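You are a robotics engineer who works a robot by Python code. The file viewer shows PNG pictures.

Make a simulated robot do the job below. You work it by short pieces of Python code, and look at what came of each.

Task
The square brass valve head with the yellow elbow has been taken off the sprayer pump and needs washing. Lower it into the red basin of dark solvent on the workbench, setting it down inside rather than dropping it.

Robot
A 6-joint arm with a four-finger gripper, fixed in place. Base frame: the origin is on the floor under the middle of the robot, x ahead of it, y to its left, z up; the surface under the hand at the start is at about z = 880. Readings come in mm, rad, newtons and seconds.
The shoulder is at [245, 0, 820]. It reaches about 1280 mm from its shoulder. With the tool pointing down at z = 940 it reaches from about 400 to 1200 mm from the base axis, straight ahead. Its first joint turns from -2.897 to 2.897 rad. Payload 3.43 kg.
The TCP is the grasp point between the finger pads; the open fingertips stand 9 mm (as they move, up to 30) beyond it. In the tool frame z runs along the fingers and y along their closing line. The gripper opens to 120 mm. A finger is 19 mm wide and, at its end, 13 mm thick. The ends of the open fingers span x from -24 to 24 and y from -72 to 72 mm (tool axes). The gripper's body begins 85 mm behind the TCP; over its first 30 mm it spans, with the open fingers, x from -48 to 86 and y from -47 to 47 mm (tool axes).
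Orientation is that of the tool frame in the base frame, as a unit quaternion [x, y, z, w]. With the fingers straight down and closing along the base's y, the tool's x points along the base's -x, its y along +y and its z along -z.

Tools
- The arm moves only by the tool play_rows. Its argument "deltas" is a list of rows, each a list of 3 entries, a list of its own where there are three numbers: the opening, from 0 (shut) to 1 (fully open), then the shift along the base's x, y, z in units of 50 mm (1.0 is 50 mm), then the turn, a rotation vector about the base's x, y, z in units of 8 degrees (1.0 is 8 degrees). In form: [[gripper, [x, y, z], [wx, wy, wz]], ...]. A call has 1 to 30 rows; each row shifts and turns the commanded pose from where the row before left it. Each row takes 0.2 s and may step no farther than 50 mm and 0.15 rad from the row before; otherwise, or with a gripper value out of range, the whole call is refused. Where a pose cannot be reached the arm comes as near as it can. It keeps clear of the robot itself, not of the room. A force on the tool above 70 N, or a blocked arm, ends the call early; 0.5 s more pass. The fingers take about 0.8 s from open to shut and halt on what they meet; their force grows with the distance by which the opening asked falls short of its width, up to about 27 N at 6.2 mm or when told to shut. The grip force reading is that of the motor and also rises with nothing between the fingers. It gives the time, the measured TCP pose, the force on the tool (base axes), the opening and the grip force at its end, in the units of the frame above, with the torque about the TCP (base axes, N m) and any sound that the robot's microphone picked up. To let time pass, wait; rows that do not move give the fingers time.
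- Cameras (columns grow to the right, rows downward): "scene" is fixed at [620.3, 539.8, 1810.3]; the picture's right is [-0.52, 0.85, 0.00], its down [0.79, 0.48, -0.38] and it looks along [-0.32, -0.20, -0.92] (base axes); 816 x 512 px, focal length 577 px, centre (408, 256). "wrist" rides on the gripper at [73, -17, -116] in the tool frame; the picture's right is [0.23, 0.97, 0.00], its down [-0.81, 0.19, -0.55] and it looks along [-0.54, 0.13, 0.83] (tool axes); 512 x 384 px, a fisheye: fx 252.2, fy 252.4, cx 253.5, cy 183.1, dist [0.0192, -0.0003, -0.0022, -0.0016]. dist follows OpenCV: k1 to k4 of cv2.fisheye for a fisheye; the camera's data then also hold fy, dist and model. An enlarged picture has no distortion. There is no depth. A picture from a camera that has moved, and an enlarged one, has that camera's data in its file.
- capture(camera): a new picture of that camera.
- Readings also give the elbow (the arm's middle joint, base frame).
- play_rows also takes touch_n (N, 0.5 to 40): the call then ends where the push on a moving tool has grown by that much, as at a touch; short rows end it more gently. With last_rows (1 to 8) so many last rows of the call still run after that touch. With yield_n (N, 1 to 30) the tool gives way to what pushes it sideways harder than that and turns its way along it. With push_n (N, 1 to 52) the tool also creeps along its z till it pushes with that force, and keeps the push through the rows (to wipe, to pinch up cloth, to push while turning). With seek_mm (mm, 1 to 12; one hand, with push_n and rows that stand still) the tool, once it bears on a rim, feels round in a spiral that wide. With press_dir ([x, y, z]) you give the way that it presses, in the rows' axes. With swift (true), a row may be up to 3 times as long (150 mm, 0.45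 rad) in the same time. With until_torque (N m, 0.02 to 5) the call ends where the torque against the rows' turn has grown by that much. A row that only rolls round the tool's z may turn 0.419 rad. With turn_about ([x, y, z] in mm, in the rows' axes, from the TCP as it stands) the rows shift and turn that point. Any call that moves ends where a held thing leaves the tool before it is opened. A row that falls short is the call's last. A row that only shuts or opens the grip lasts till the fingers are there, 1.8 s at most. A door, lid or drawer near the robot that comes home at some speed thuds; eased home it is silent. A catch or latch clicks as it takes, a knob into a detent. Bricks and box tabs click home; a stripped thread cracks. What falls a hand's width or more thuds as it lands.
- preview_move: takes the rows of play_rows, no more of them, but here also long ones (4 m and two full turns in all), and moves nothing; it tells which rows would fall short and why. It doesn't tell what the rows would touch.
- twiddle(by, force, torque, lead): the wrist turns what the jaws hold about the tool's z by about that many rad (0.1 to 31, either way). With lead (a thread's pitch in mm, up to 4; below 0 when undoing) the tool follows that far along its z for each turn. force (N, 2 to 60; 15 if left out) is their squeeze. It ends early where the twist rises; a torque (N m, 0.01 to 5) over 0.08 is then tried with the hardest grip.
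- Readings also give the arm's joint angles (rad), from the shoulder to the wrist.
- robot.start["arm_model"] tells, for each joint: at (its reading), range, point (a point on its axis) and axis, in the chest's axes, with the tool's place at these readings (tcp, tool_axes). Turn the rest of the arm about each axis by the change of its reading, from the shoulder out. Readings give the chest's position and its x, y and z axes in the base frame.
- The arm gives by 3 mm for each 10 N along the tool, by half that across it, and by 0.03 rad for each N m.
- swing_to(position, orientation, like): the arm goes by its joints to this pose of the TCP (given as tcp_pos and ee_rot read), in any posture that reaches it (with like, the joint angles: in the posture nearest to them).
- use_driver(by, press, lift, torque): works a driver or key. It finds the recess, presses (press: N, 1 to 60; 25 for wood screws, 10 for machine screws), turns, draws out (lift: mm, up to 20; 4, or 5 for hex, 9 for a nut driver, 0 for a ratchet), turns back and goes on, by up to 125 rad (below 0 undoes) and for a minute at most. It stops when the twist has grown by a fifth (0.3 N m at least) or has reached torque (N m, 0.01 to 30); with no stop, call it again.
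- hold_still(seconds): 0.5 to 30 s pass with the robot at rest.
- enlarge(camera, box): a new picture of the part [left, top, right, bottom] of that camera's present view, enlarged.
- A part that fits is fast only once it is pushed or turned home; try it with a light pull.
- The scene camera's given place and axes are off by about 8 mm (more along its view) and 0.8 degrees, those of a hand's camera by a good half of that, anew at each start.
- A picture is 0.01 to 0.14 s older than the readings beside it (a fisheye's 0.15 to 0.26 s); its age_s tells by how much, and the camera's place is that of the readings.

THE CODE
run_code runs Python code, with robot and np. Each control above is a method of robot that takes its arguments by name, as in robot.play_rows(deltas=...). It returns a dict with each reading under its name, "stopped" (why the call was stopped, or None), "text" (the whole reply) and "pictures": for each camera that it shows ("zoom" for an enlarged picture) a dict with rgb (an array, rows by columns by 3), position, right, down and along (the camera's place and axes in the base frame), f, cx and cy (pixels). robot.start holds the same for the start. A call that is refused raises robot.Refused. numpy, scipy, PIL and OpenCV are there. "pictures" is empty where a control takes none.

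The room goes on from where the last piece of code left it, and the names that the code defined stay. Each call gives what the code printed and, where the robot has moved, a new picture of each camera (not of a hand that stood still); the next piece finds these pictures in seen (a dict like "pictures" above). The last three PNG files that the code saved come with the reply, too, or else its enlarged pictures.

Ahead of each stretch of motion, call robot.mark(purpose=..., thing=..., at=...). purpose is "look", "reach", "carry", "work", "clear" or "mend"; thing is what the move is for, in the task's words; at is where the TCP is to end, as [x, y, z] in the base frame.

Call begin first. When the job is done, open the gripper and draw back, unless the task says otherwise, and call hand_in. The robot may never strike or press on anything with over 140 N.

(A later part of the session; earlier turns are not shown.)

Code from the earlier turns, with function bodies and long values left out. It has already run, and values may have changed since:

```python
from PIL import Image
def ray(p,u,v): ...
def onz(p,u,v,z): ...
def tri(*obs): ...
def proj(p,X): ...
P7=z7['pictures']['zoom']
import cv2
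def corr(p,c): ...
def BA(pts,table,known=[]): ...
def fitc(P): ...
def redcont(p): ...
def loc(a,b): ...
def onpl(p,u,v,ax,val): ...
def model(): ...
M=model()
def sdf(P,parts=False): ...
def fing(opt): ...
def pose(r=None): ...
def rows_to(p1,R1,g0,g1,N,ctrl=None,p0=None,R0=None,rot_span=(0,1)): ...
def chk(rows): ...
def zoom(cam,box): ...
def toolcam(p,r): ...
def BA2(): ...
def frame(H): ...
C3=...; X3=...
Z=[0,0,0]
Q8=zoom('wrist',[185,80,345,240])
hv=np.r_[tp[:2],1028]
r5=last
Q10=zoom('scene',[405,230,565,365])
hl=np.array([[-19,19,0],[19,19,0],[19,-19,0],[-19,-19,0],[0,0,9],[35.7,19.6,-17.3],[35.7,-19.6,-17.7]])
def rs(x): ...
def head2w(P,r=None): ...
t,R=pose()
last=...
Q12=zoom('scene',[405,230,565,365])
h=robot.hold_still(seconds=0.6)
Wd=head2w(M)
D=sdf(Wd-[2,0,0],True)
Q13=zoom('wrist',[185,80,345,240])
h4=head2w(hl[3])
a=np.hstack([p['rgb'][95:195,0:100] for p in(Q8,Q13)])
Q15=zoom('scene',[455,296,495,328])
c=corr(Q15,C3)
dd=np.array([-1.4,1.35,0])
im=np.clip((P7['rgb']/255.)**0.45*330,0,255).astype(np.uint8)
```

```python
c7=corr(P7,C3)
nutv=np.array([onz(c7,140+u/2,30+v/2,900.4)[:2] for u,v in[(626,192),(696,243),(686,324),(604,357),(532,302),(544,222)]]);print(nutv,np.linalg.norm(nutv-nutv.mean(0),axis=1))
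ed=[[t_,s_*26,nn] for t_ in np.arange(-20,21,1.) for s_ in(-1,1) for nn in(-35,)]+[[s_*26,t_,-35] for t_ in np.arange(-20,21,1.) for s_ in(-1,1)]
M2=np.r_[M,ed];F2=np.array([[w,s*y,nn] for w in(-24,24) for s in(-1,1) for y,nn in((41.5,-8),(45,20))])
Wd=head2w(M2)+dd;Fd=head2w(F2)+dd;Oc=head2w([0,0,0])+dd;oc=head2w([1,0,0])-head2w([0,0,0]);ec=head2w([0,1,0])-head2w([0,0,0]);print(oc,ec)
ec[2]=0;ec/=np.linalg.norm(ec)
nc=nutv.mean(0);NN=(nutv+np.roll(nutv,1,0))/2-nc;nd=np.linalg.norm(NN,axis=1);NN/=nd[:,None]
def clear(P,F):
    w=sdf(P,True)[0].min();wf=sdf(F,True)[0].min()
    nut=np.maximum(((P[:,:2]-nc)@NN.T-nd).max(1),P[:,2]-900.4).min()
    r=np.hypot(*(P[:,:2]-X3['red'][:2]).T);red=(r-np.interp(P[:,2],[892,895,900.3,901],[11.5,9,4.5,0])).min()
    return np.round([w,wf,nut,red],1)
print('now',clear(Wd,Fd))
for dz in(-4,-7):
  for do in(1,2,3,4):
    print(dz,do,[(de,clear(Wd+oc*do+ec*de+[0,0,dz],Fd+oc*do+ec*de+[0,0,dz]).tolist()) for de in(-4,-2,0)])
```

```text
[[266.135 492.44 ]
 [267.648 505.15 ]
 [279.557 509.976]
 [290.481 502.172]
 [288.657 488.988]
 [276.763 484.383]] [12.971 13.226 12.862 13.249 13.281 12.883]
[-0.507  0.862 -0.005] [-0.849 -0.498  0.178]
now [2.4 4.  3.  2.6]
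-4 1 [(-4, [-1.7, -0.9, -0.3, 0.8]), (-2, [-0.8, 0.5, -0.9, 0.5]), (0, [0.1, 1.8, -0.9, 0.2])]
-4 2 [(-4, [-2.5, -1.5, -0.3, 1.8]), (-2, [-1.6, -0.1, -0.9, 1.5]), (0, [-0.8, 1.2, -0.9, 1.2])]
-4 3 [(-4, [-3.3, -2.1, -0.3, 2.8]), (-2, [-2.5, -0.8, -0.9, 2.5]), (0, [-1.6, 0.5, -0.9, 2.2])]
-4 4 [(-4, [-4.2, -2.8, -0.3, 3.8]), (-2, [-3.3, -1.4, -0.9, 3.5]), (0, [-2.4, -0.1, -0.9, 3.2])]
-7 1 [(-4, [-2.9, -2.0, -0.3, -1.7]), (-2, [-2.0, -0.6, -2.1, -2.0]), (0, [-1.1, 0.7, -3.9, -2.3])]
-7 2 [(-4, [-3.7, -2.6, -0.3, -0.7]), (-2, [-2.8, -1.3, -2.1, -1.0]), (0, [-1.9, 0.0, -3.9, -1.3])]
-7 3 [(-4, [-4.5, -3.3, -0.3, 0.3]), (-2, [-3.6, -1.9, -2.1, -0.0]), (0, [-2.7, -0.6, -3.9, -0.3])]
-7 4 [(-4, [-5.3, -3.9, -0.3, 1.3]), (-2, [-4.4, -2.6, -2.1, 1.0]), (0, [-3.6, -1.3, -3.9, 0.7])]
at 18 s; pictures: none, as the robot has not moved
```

```python
Q16=zoom('scene',[405,230,565,365])
def shift(a,b,box):
    x0,y0,x1,y1=box;A=a['rgb'][y0:y1,x0:x1,0].astype(np.float32);Bb=b['rgb'][y0:y1,x0:x1,0].astype(np.float32)
    w=np.eye(2,3,dtype=np.float32);_,w=cv2.findTransformECC(A,Bb,w,cv2.MOTION_TRANSLATION);return w[:,2]*0.439
for nm,bx in dict(piston=(255,165,345,225),rods=(222,335,275,392),rodb=(300,300,352,360),red=(315,268,352,300),rimL=(135,230,175,330),rimB=(300,440,480,480),hole=(0,300,120,500)).items():
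    print(nm,shift(Q10,Q12,bx),shift(Q10,Q16,bx))
print(np.array(r5['tcp_pos']),hv)
```

```text
piston [0.388 0.185] [0.404 0.192]
rods [0.605 0.286] [0.664 0.296]
rodb [0.015 0.414] [-0.04   0.445]
red [-0.272 -0.071] [-0.209 -0.097]
rimL [0.33  0.064] [0.321 0.098]
rimB [0.331 0.41 ] [0.321 0.412]
hole [-0.001  0.014] [-0.02   0.006]
[ 311.2  528.5 1029.2] [ 311.146  527.84  1028.   ]
at 18 s; pictures: 044_zoom.png
```

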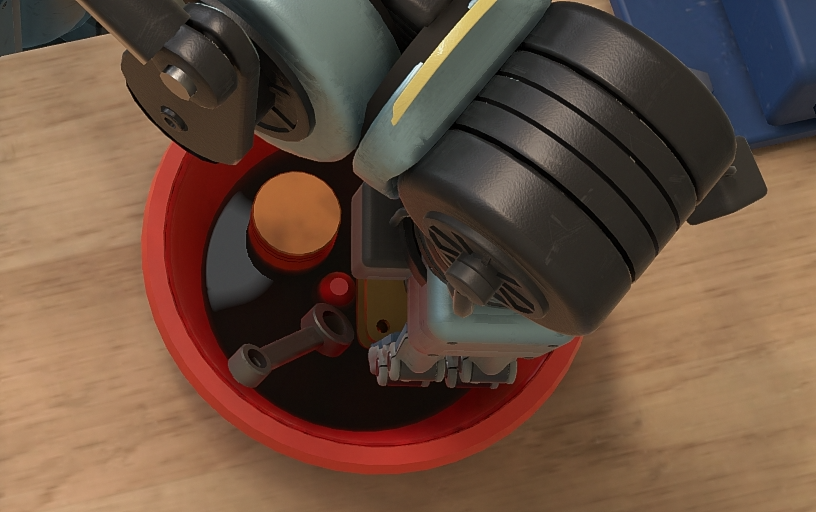

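```python
robot.mark(purpose='carry',thing='square brass valve head',at=[312,522,946])
rows=[[0.33,[-0.2/50,-0.55/50,-1.1/50],Z]]*10
last=robot.play_rows(deltas=rows,touch_n=3);print(last['text'])
print('O',head2w([0,0,0]),head2w(M)[:,2].min())
r7=last;Q17=zoom('wrist',[185,80,345,240]);Q18=zoom('scene',[405,230,565,365]);Q19=zoom('scene',[435,280,525,345])
for nm,bx in dict(piston=(255,165,335,225),rimL=(135,230,175,330),rimB=(300,440,480,480)).items():print(nm,shift(Q10,Q18,bx))
```

```text
time_s: 18.9
tcp_pos: [313.6, 524.8, 952.5]
ee_rot: [0.496, 0.864, -0.077, -0.04]
contact_force: [0.3, 0.2, -0.5]
torque: [-0.01, -0.05, -0.01]
grip_width: 52.3
grasp_force: 26.9
joint angles: [-1.408, 0.037, 0.0, 1.841, 0.117, 1.674, 2.456]
elbow: [247.1, 16.3, 1320.5]
joints allow a turn about the tool's z of: [0.524, -5.411]
chest position: [256.0, 7.4, 818.2]
chest axes: [[0.9999, 0.0, -0.0134], [-0.0001, 1.0, -0.0091], [0.0134, 0.0091, 0.9999]]
stopped in row 3: the force on the tool changed by as much as was asked; the commanded pose now lies on the row's line, as far along as the tool got
O [310.864 522.627 933.055] 892.6737277606619
piston [0.269 0.015]
rimL [ 0.181 -0.07 ]
rimB [0.146 0.222]
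at 19 s; pictures: scene, wrist, 046_zoom.png, 047_zoom.png, 048_zoom.png
```

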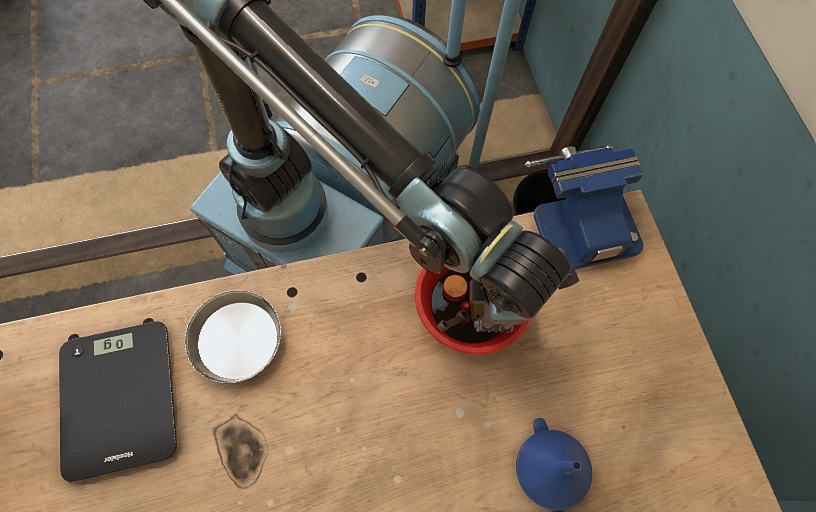

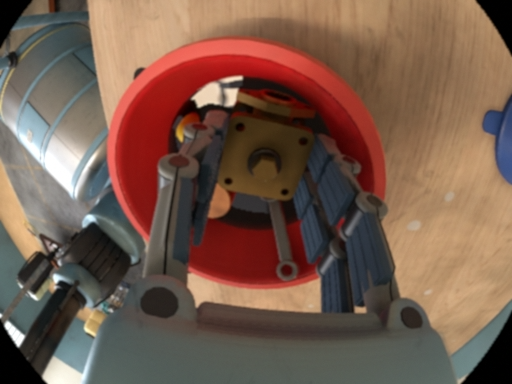

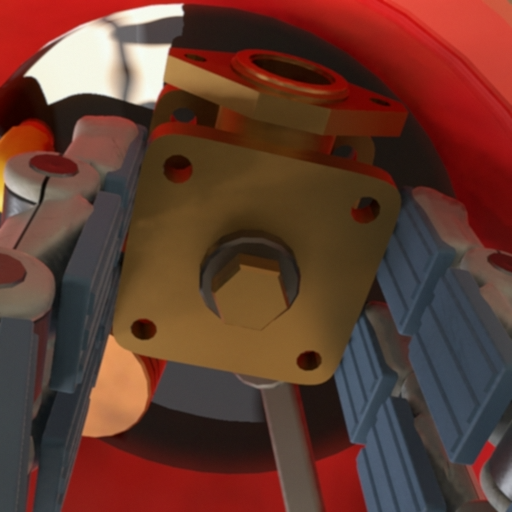

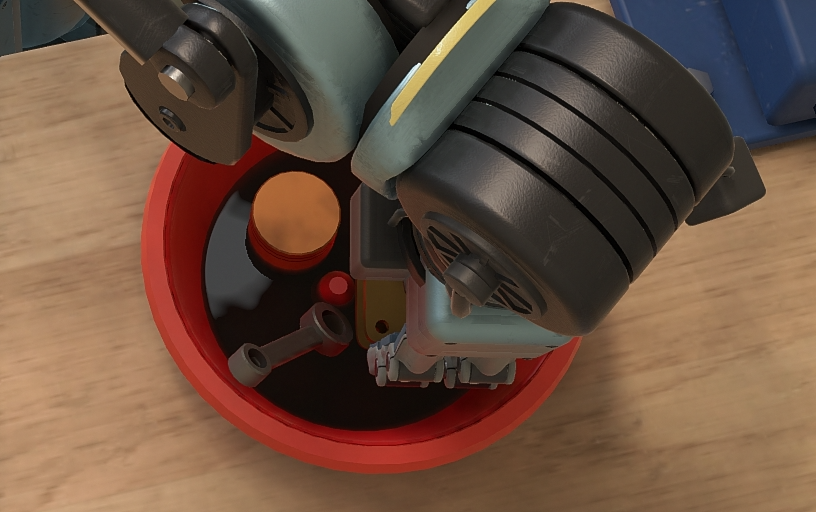

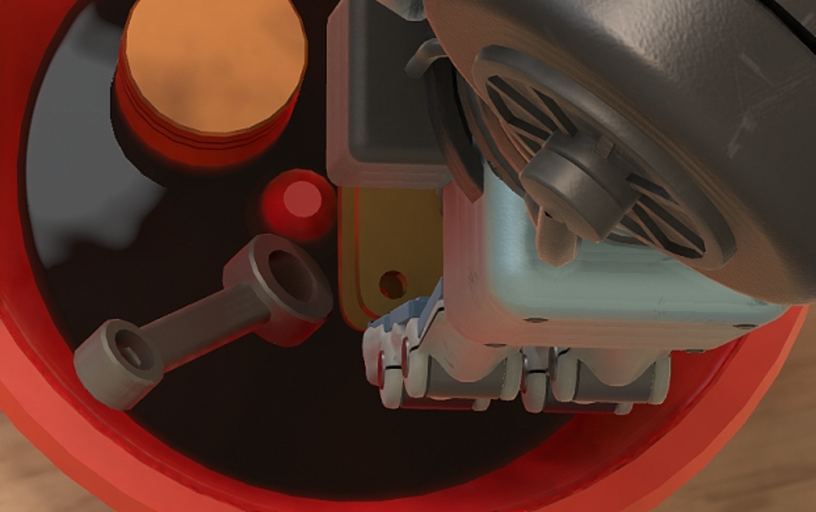

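```python
robot.mark(purpose='clear',thing='square brass valve head',at=[328,534,1100])
last=robot.play_rows(deltas=[[g_,Z,Z] for g_ in(0.39,0.42,0.45,0.485,0.485)]);print(last['text'])
r8=last;Q20=zoom('wrist',[185,80,345,240]);Q21=zoom('scene',[405,230,565,365])
for nm,bx in dict(piston=(255,165,335,225),rimL=(135,230,175,330),rimB=(300,440,480,480)).items():print(nm,shift(Q10,Q21,bx))
```

```text
time_s: 20.2
tcp_pos: [313.8, 525.4, 952.9]
ee_rot: [0.496, 0.864, -0.078, -0.04]
contact_force: [0.4, 0.2, 0.2]
mean force: [0.19, 0.08, -0.71]
torque: [0.0, -0.01, 0.04]
grip_width: 58.4
grasp_force: 0.0
joint angles: [-1.408, 0.037, 0.0, 1.841, 0.12, 1.676, 2.457]
elbow: [247.1, 16.3, 1320.5]
joints allow a turn about the tool's z of: [0.524, -5.411]
chest position: [256.0, 7.3, 818.2]
chest axes: [[0.9999, -0.0001, -0.0134], [-0.0001, 1.0, -0.0091], [0.0134, 0.0091, 0.9999]]
piston [-0.314 -0.545]
rimL [0.285 0.125]
rimB [0.115 0.191]
at 20 s; pictures: scene, wrist, 051_zoom.png, 052_zoom.png
```

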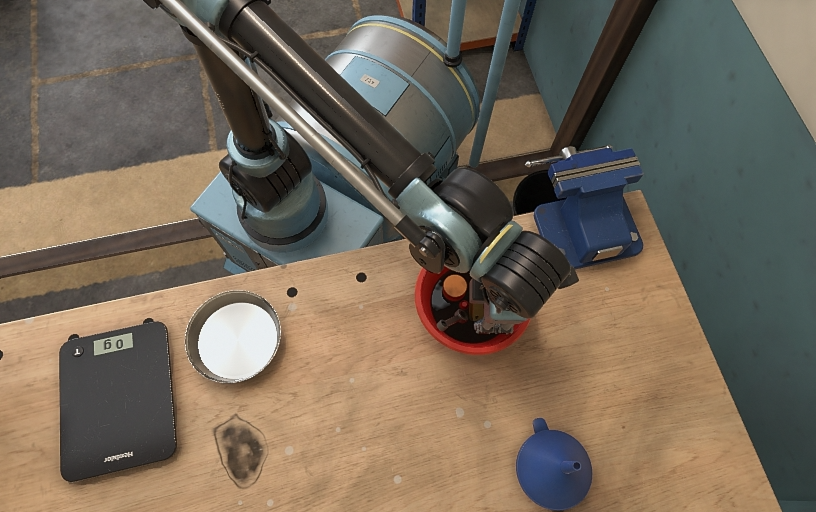

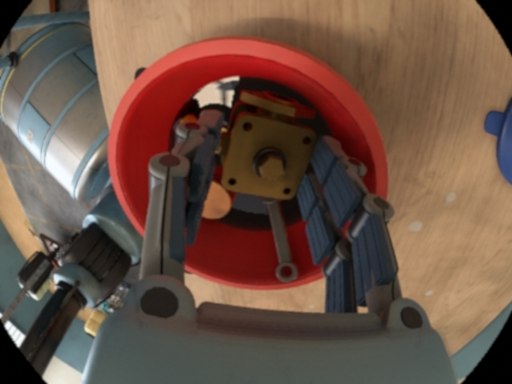

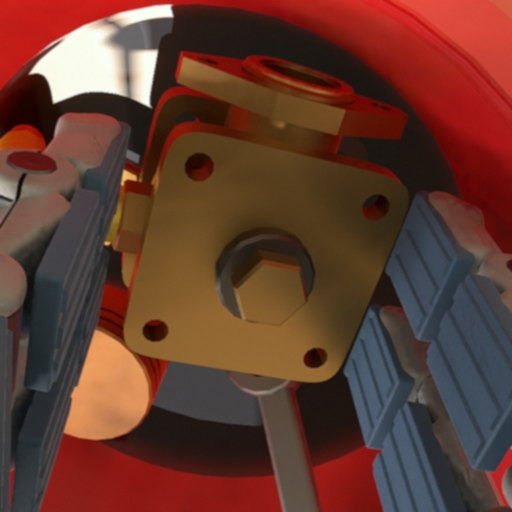

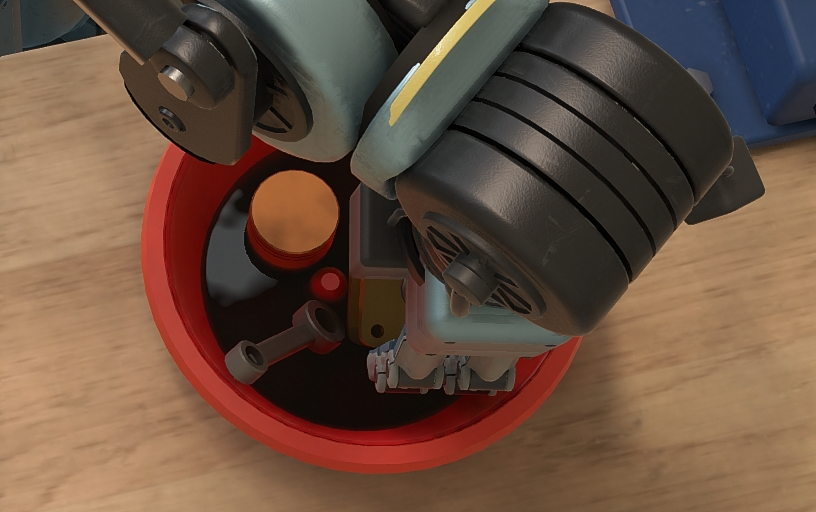

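```python
t,R=pose();up=-R.as_matrix()[:,2]
end=t+up*45+[12,8,150]
rows=rows_to(t+up*14,R,0.485,0.485,4)
rows=[[0.485,(up*s_/50).tolist(),Z] for s_ in(2,4,8,13,18)]
rest=np.array([22,26,28,28,24,15,7],float);rest/=rest.sum()
rows+=[[g_,(np.array([12,8,150])*s_/50).tolist(),Z] for g_,s_ in zip((0.52,0.62,0.74,0.86,0.96,1,1),rest)]
robot.mark(purpose='clear',thing='square brass valve head',at=end.round().tolist())
last=robot.play_rows(deltas=rows);print(last['text'])
r9=last;Q22=zoom('wrist',[170,20,340,190]);Q23=zoom('scene',[405,230,565,365])
```

```text
time_s: 23.1
tcp_pos: [332.5, 538.9, 1147.2]
ee_rot: [0.495, 0.865, -0.077, -0.04]
contact_force: [0.0, -0.5, -0.3]
torque: [0.01, 0.0, -0.04]
grip_width: 119.5
grasp_force: 0.0
joint angles: [-1.384, 0.049, 0.0, 1.396, 0.117, 1.679, 2.429]
elbow: [249.6, 23.6, 1318.6]
joints allow a turn about the tool's z of: [0.524, -5.411]
chest position: [256.0, 7.3, 818.2]
chest axes: [[0.9999, -0.0001, -0.0134], [0.0, 1.0, -0.0091], [0.0134, 0.0091, 0.9999]]
at 23 s; pictures: scene, wrist, 055_zoom.png, 056_zoom.png
```

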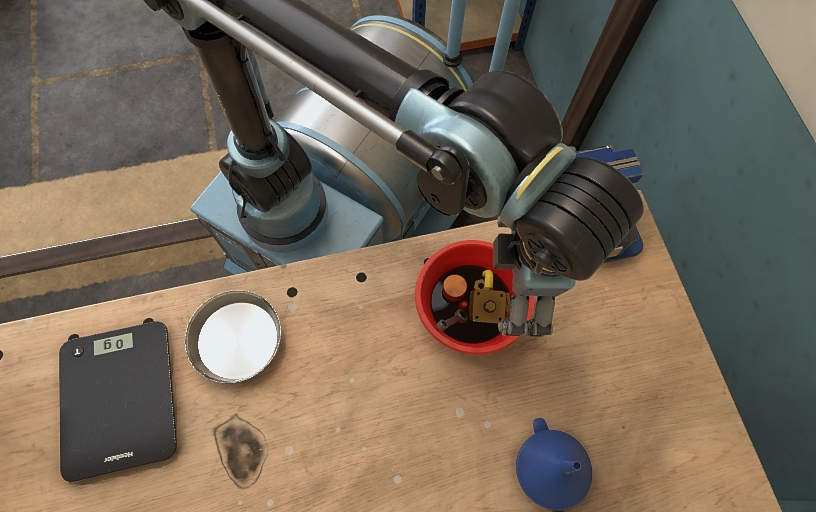

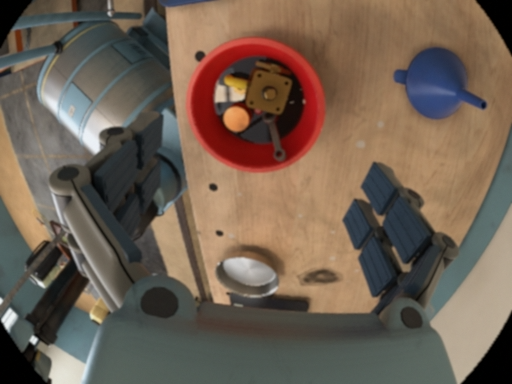

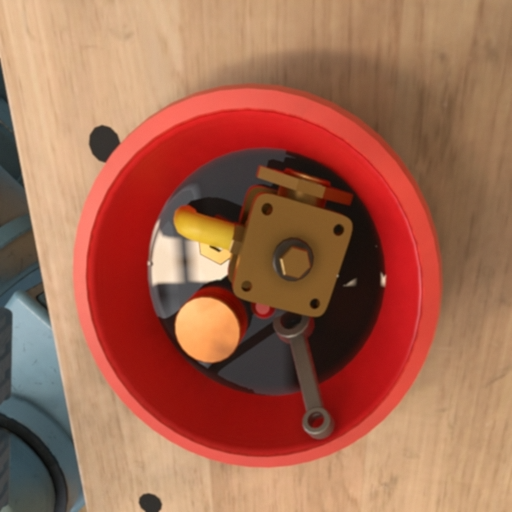

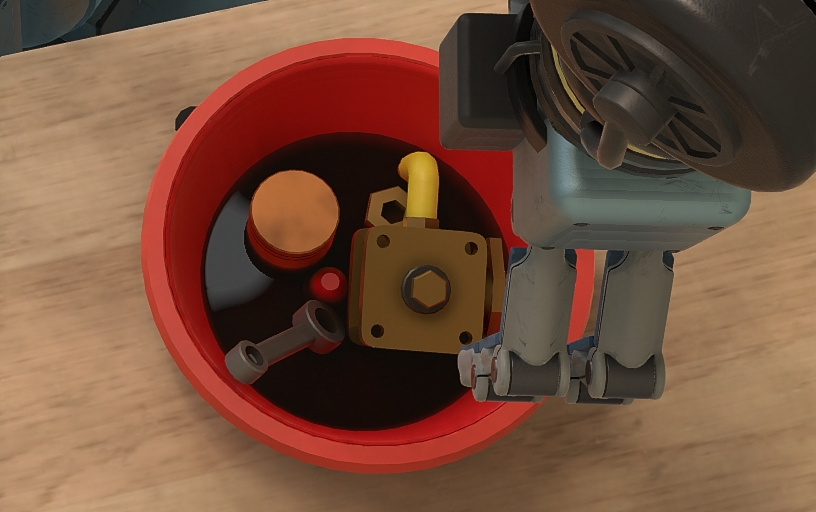

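```python
h=robot.hold_still(seconds=1);Q24=zoom('scene',[405,230,565,365]);Q25=zoom('scene',[455,262,515,310])
print('head drift',shift(Q23,Q24,(345,215,480,345)))
a,b=corr(Q24,C3),corr(Q22,C3)
HH=np.array([tri((a,*p),(b,*q))[0] for p,q in[((384,241),(247,286)),((471,248),(267,209)),((465,337),(339,229)),((378,331),(315,303))]]);print(HH)
Of,of,ef,nf=frame(HH);Wf=M@np.array([of,ef,nf])+Of;print(Of,nf,Wf[:,2].min(),Wf[:,2].max())
for nm,uv in dict(nut=(393,211),piston=(295,211),red=(330,282),rodb=(321,320),rods=(251,356)).items():print(nm,(onz(a,*uv,X3[nm][2])-X3[nm]).round(1))
```

```text
head drift [0.003 0.001]
[[305.4 500.3 939.9]
 [287.1 532.9 936.5]
 [319.1 549.7 924.7]
 [337.4 517.  928.1]]
[312.25  524.975 932.3  ] [0.23  0.227 0.946] 889.2821699064353 942.1982996081068
nut [-1.4 -2.3  0. ]
piston [-0.3 -0.4  0. ]
red [ 0.5 -3.7  0. ]
rodb [ 2.2 -4.7  0. ]
rods [ 0.1 -1.2  0. ]
at 24 s; pictures: scene, wrist, 059_zoom.png, 060_zoom.png
```

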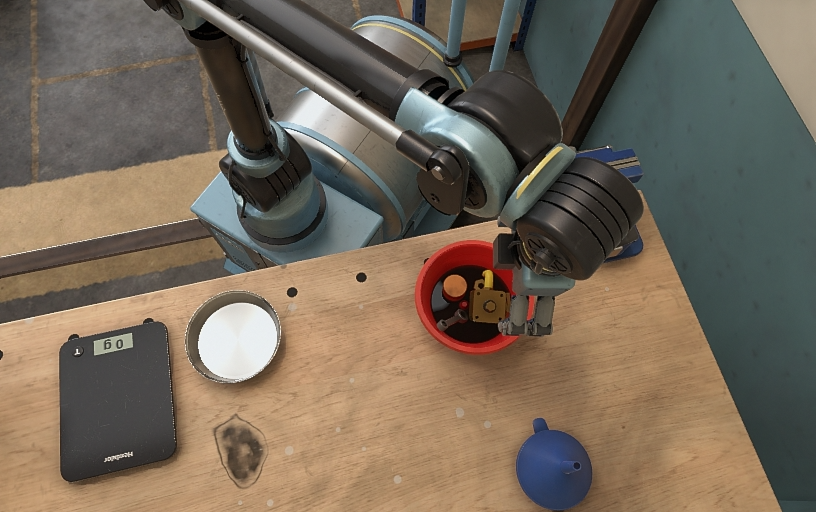

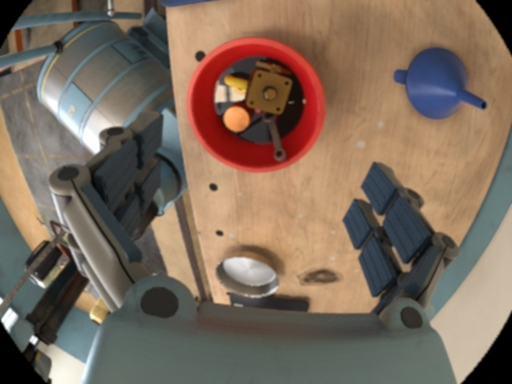

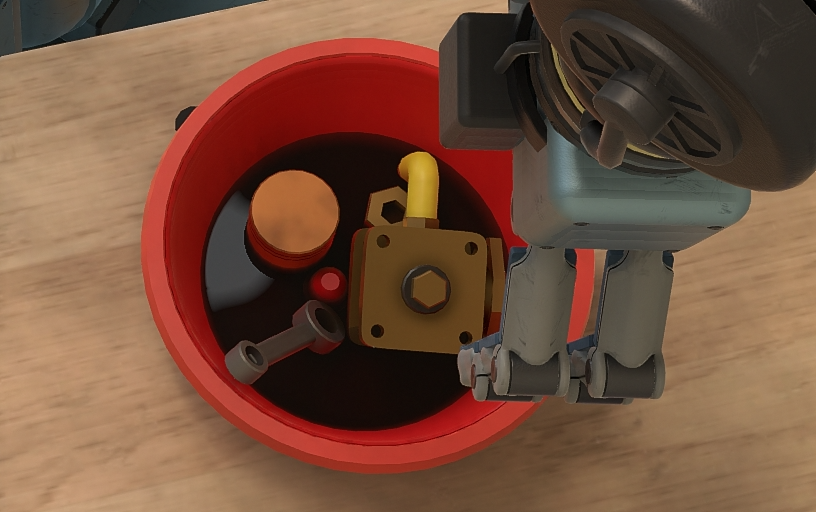

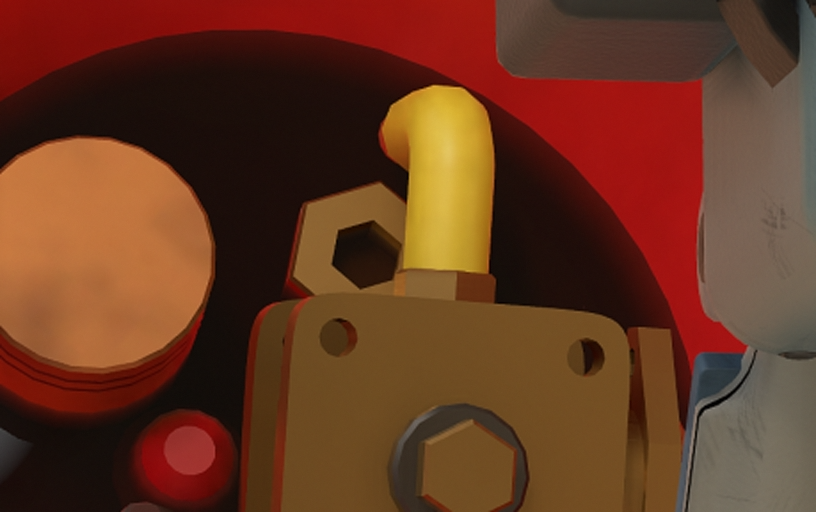

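Request:
hand_in()

```text
Handed in.
```

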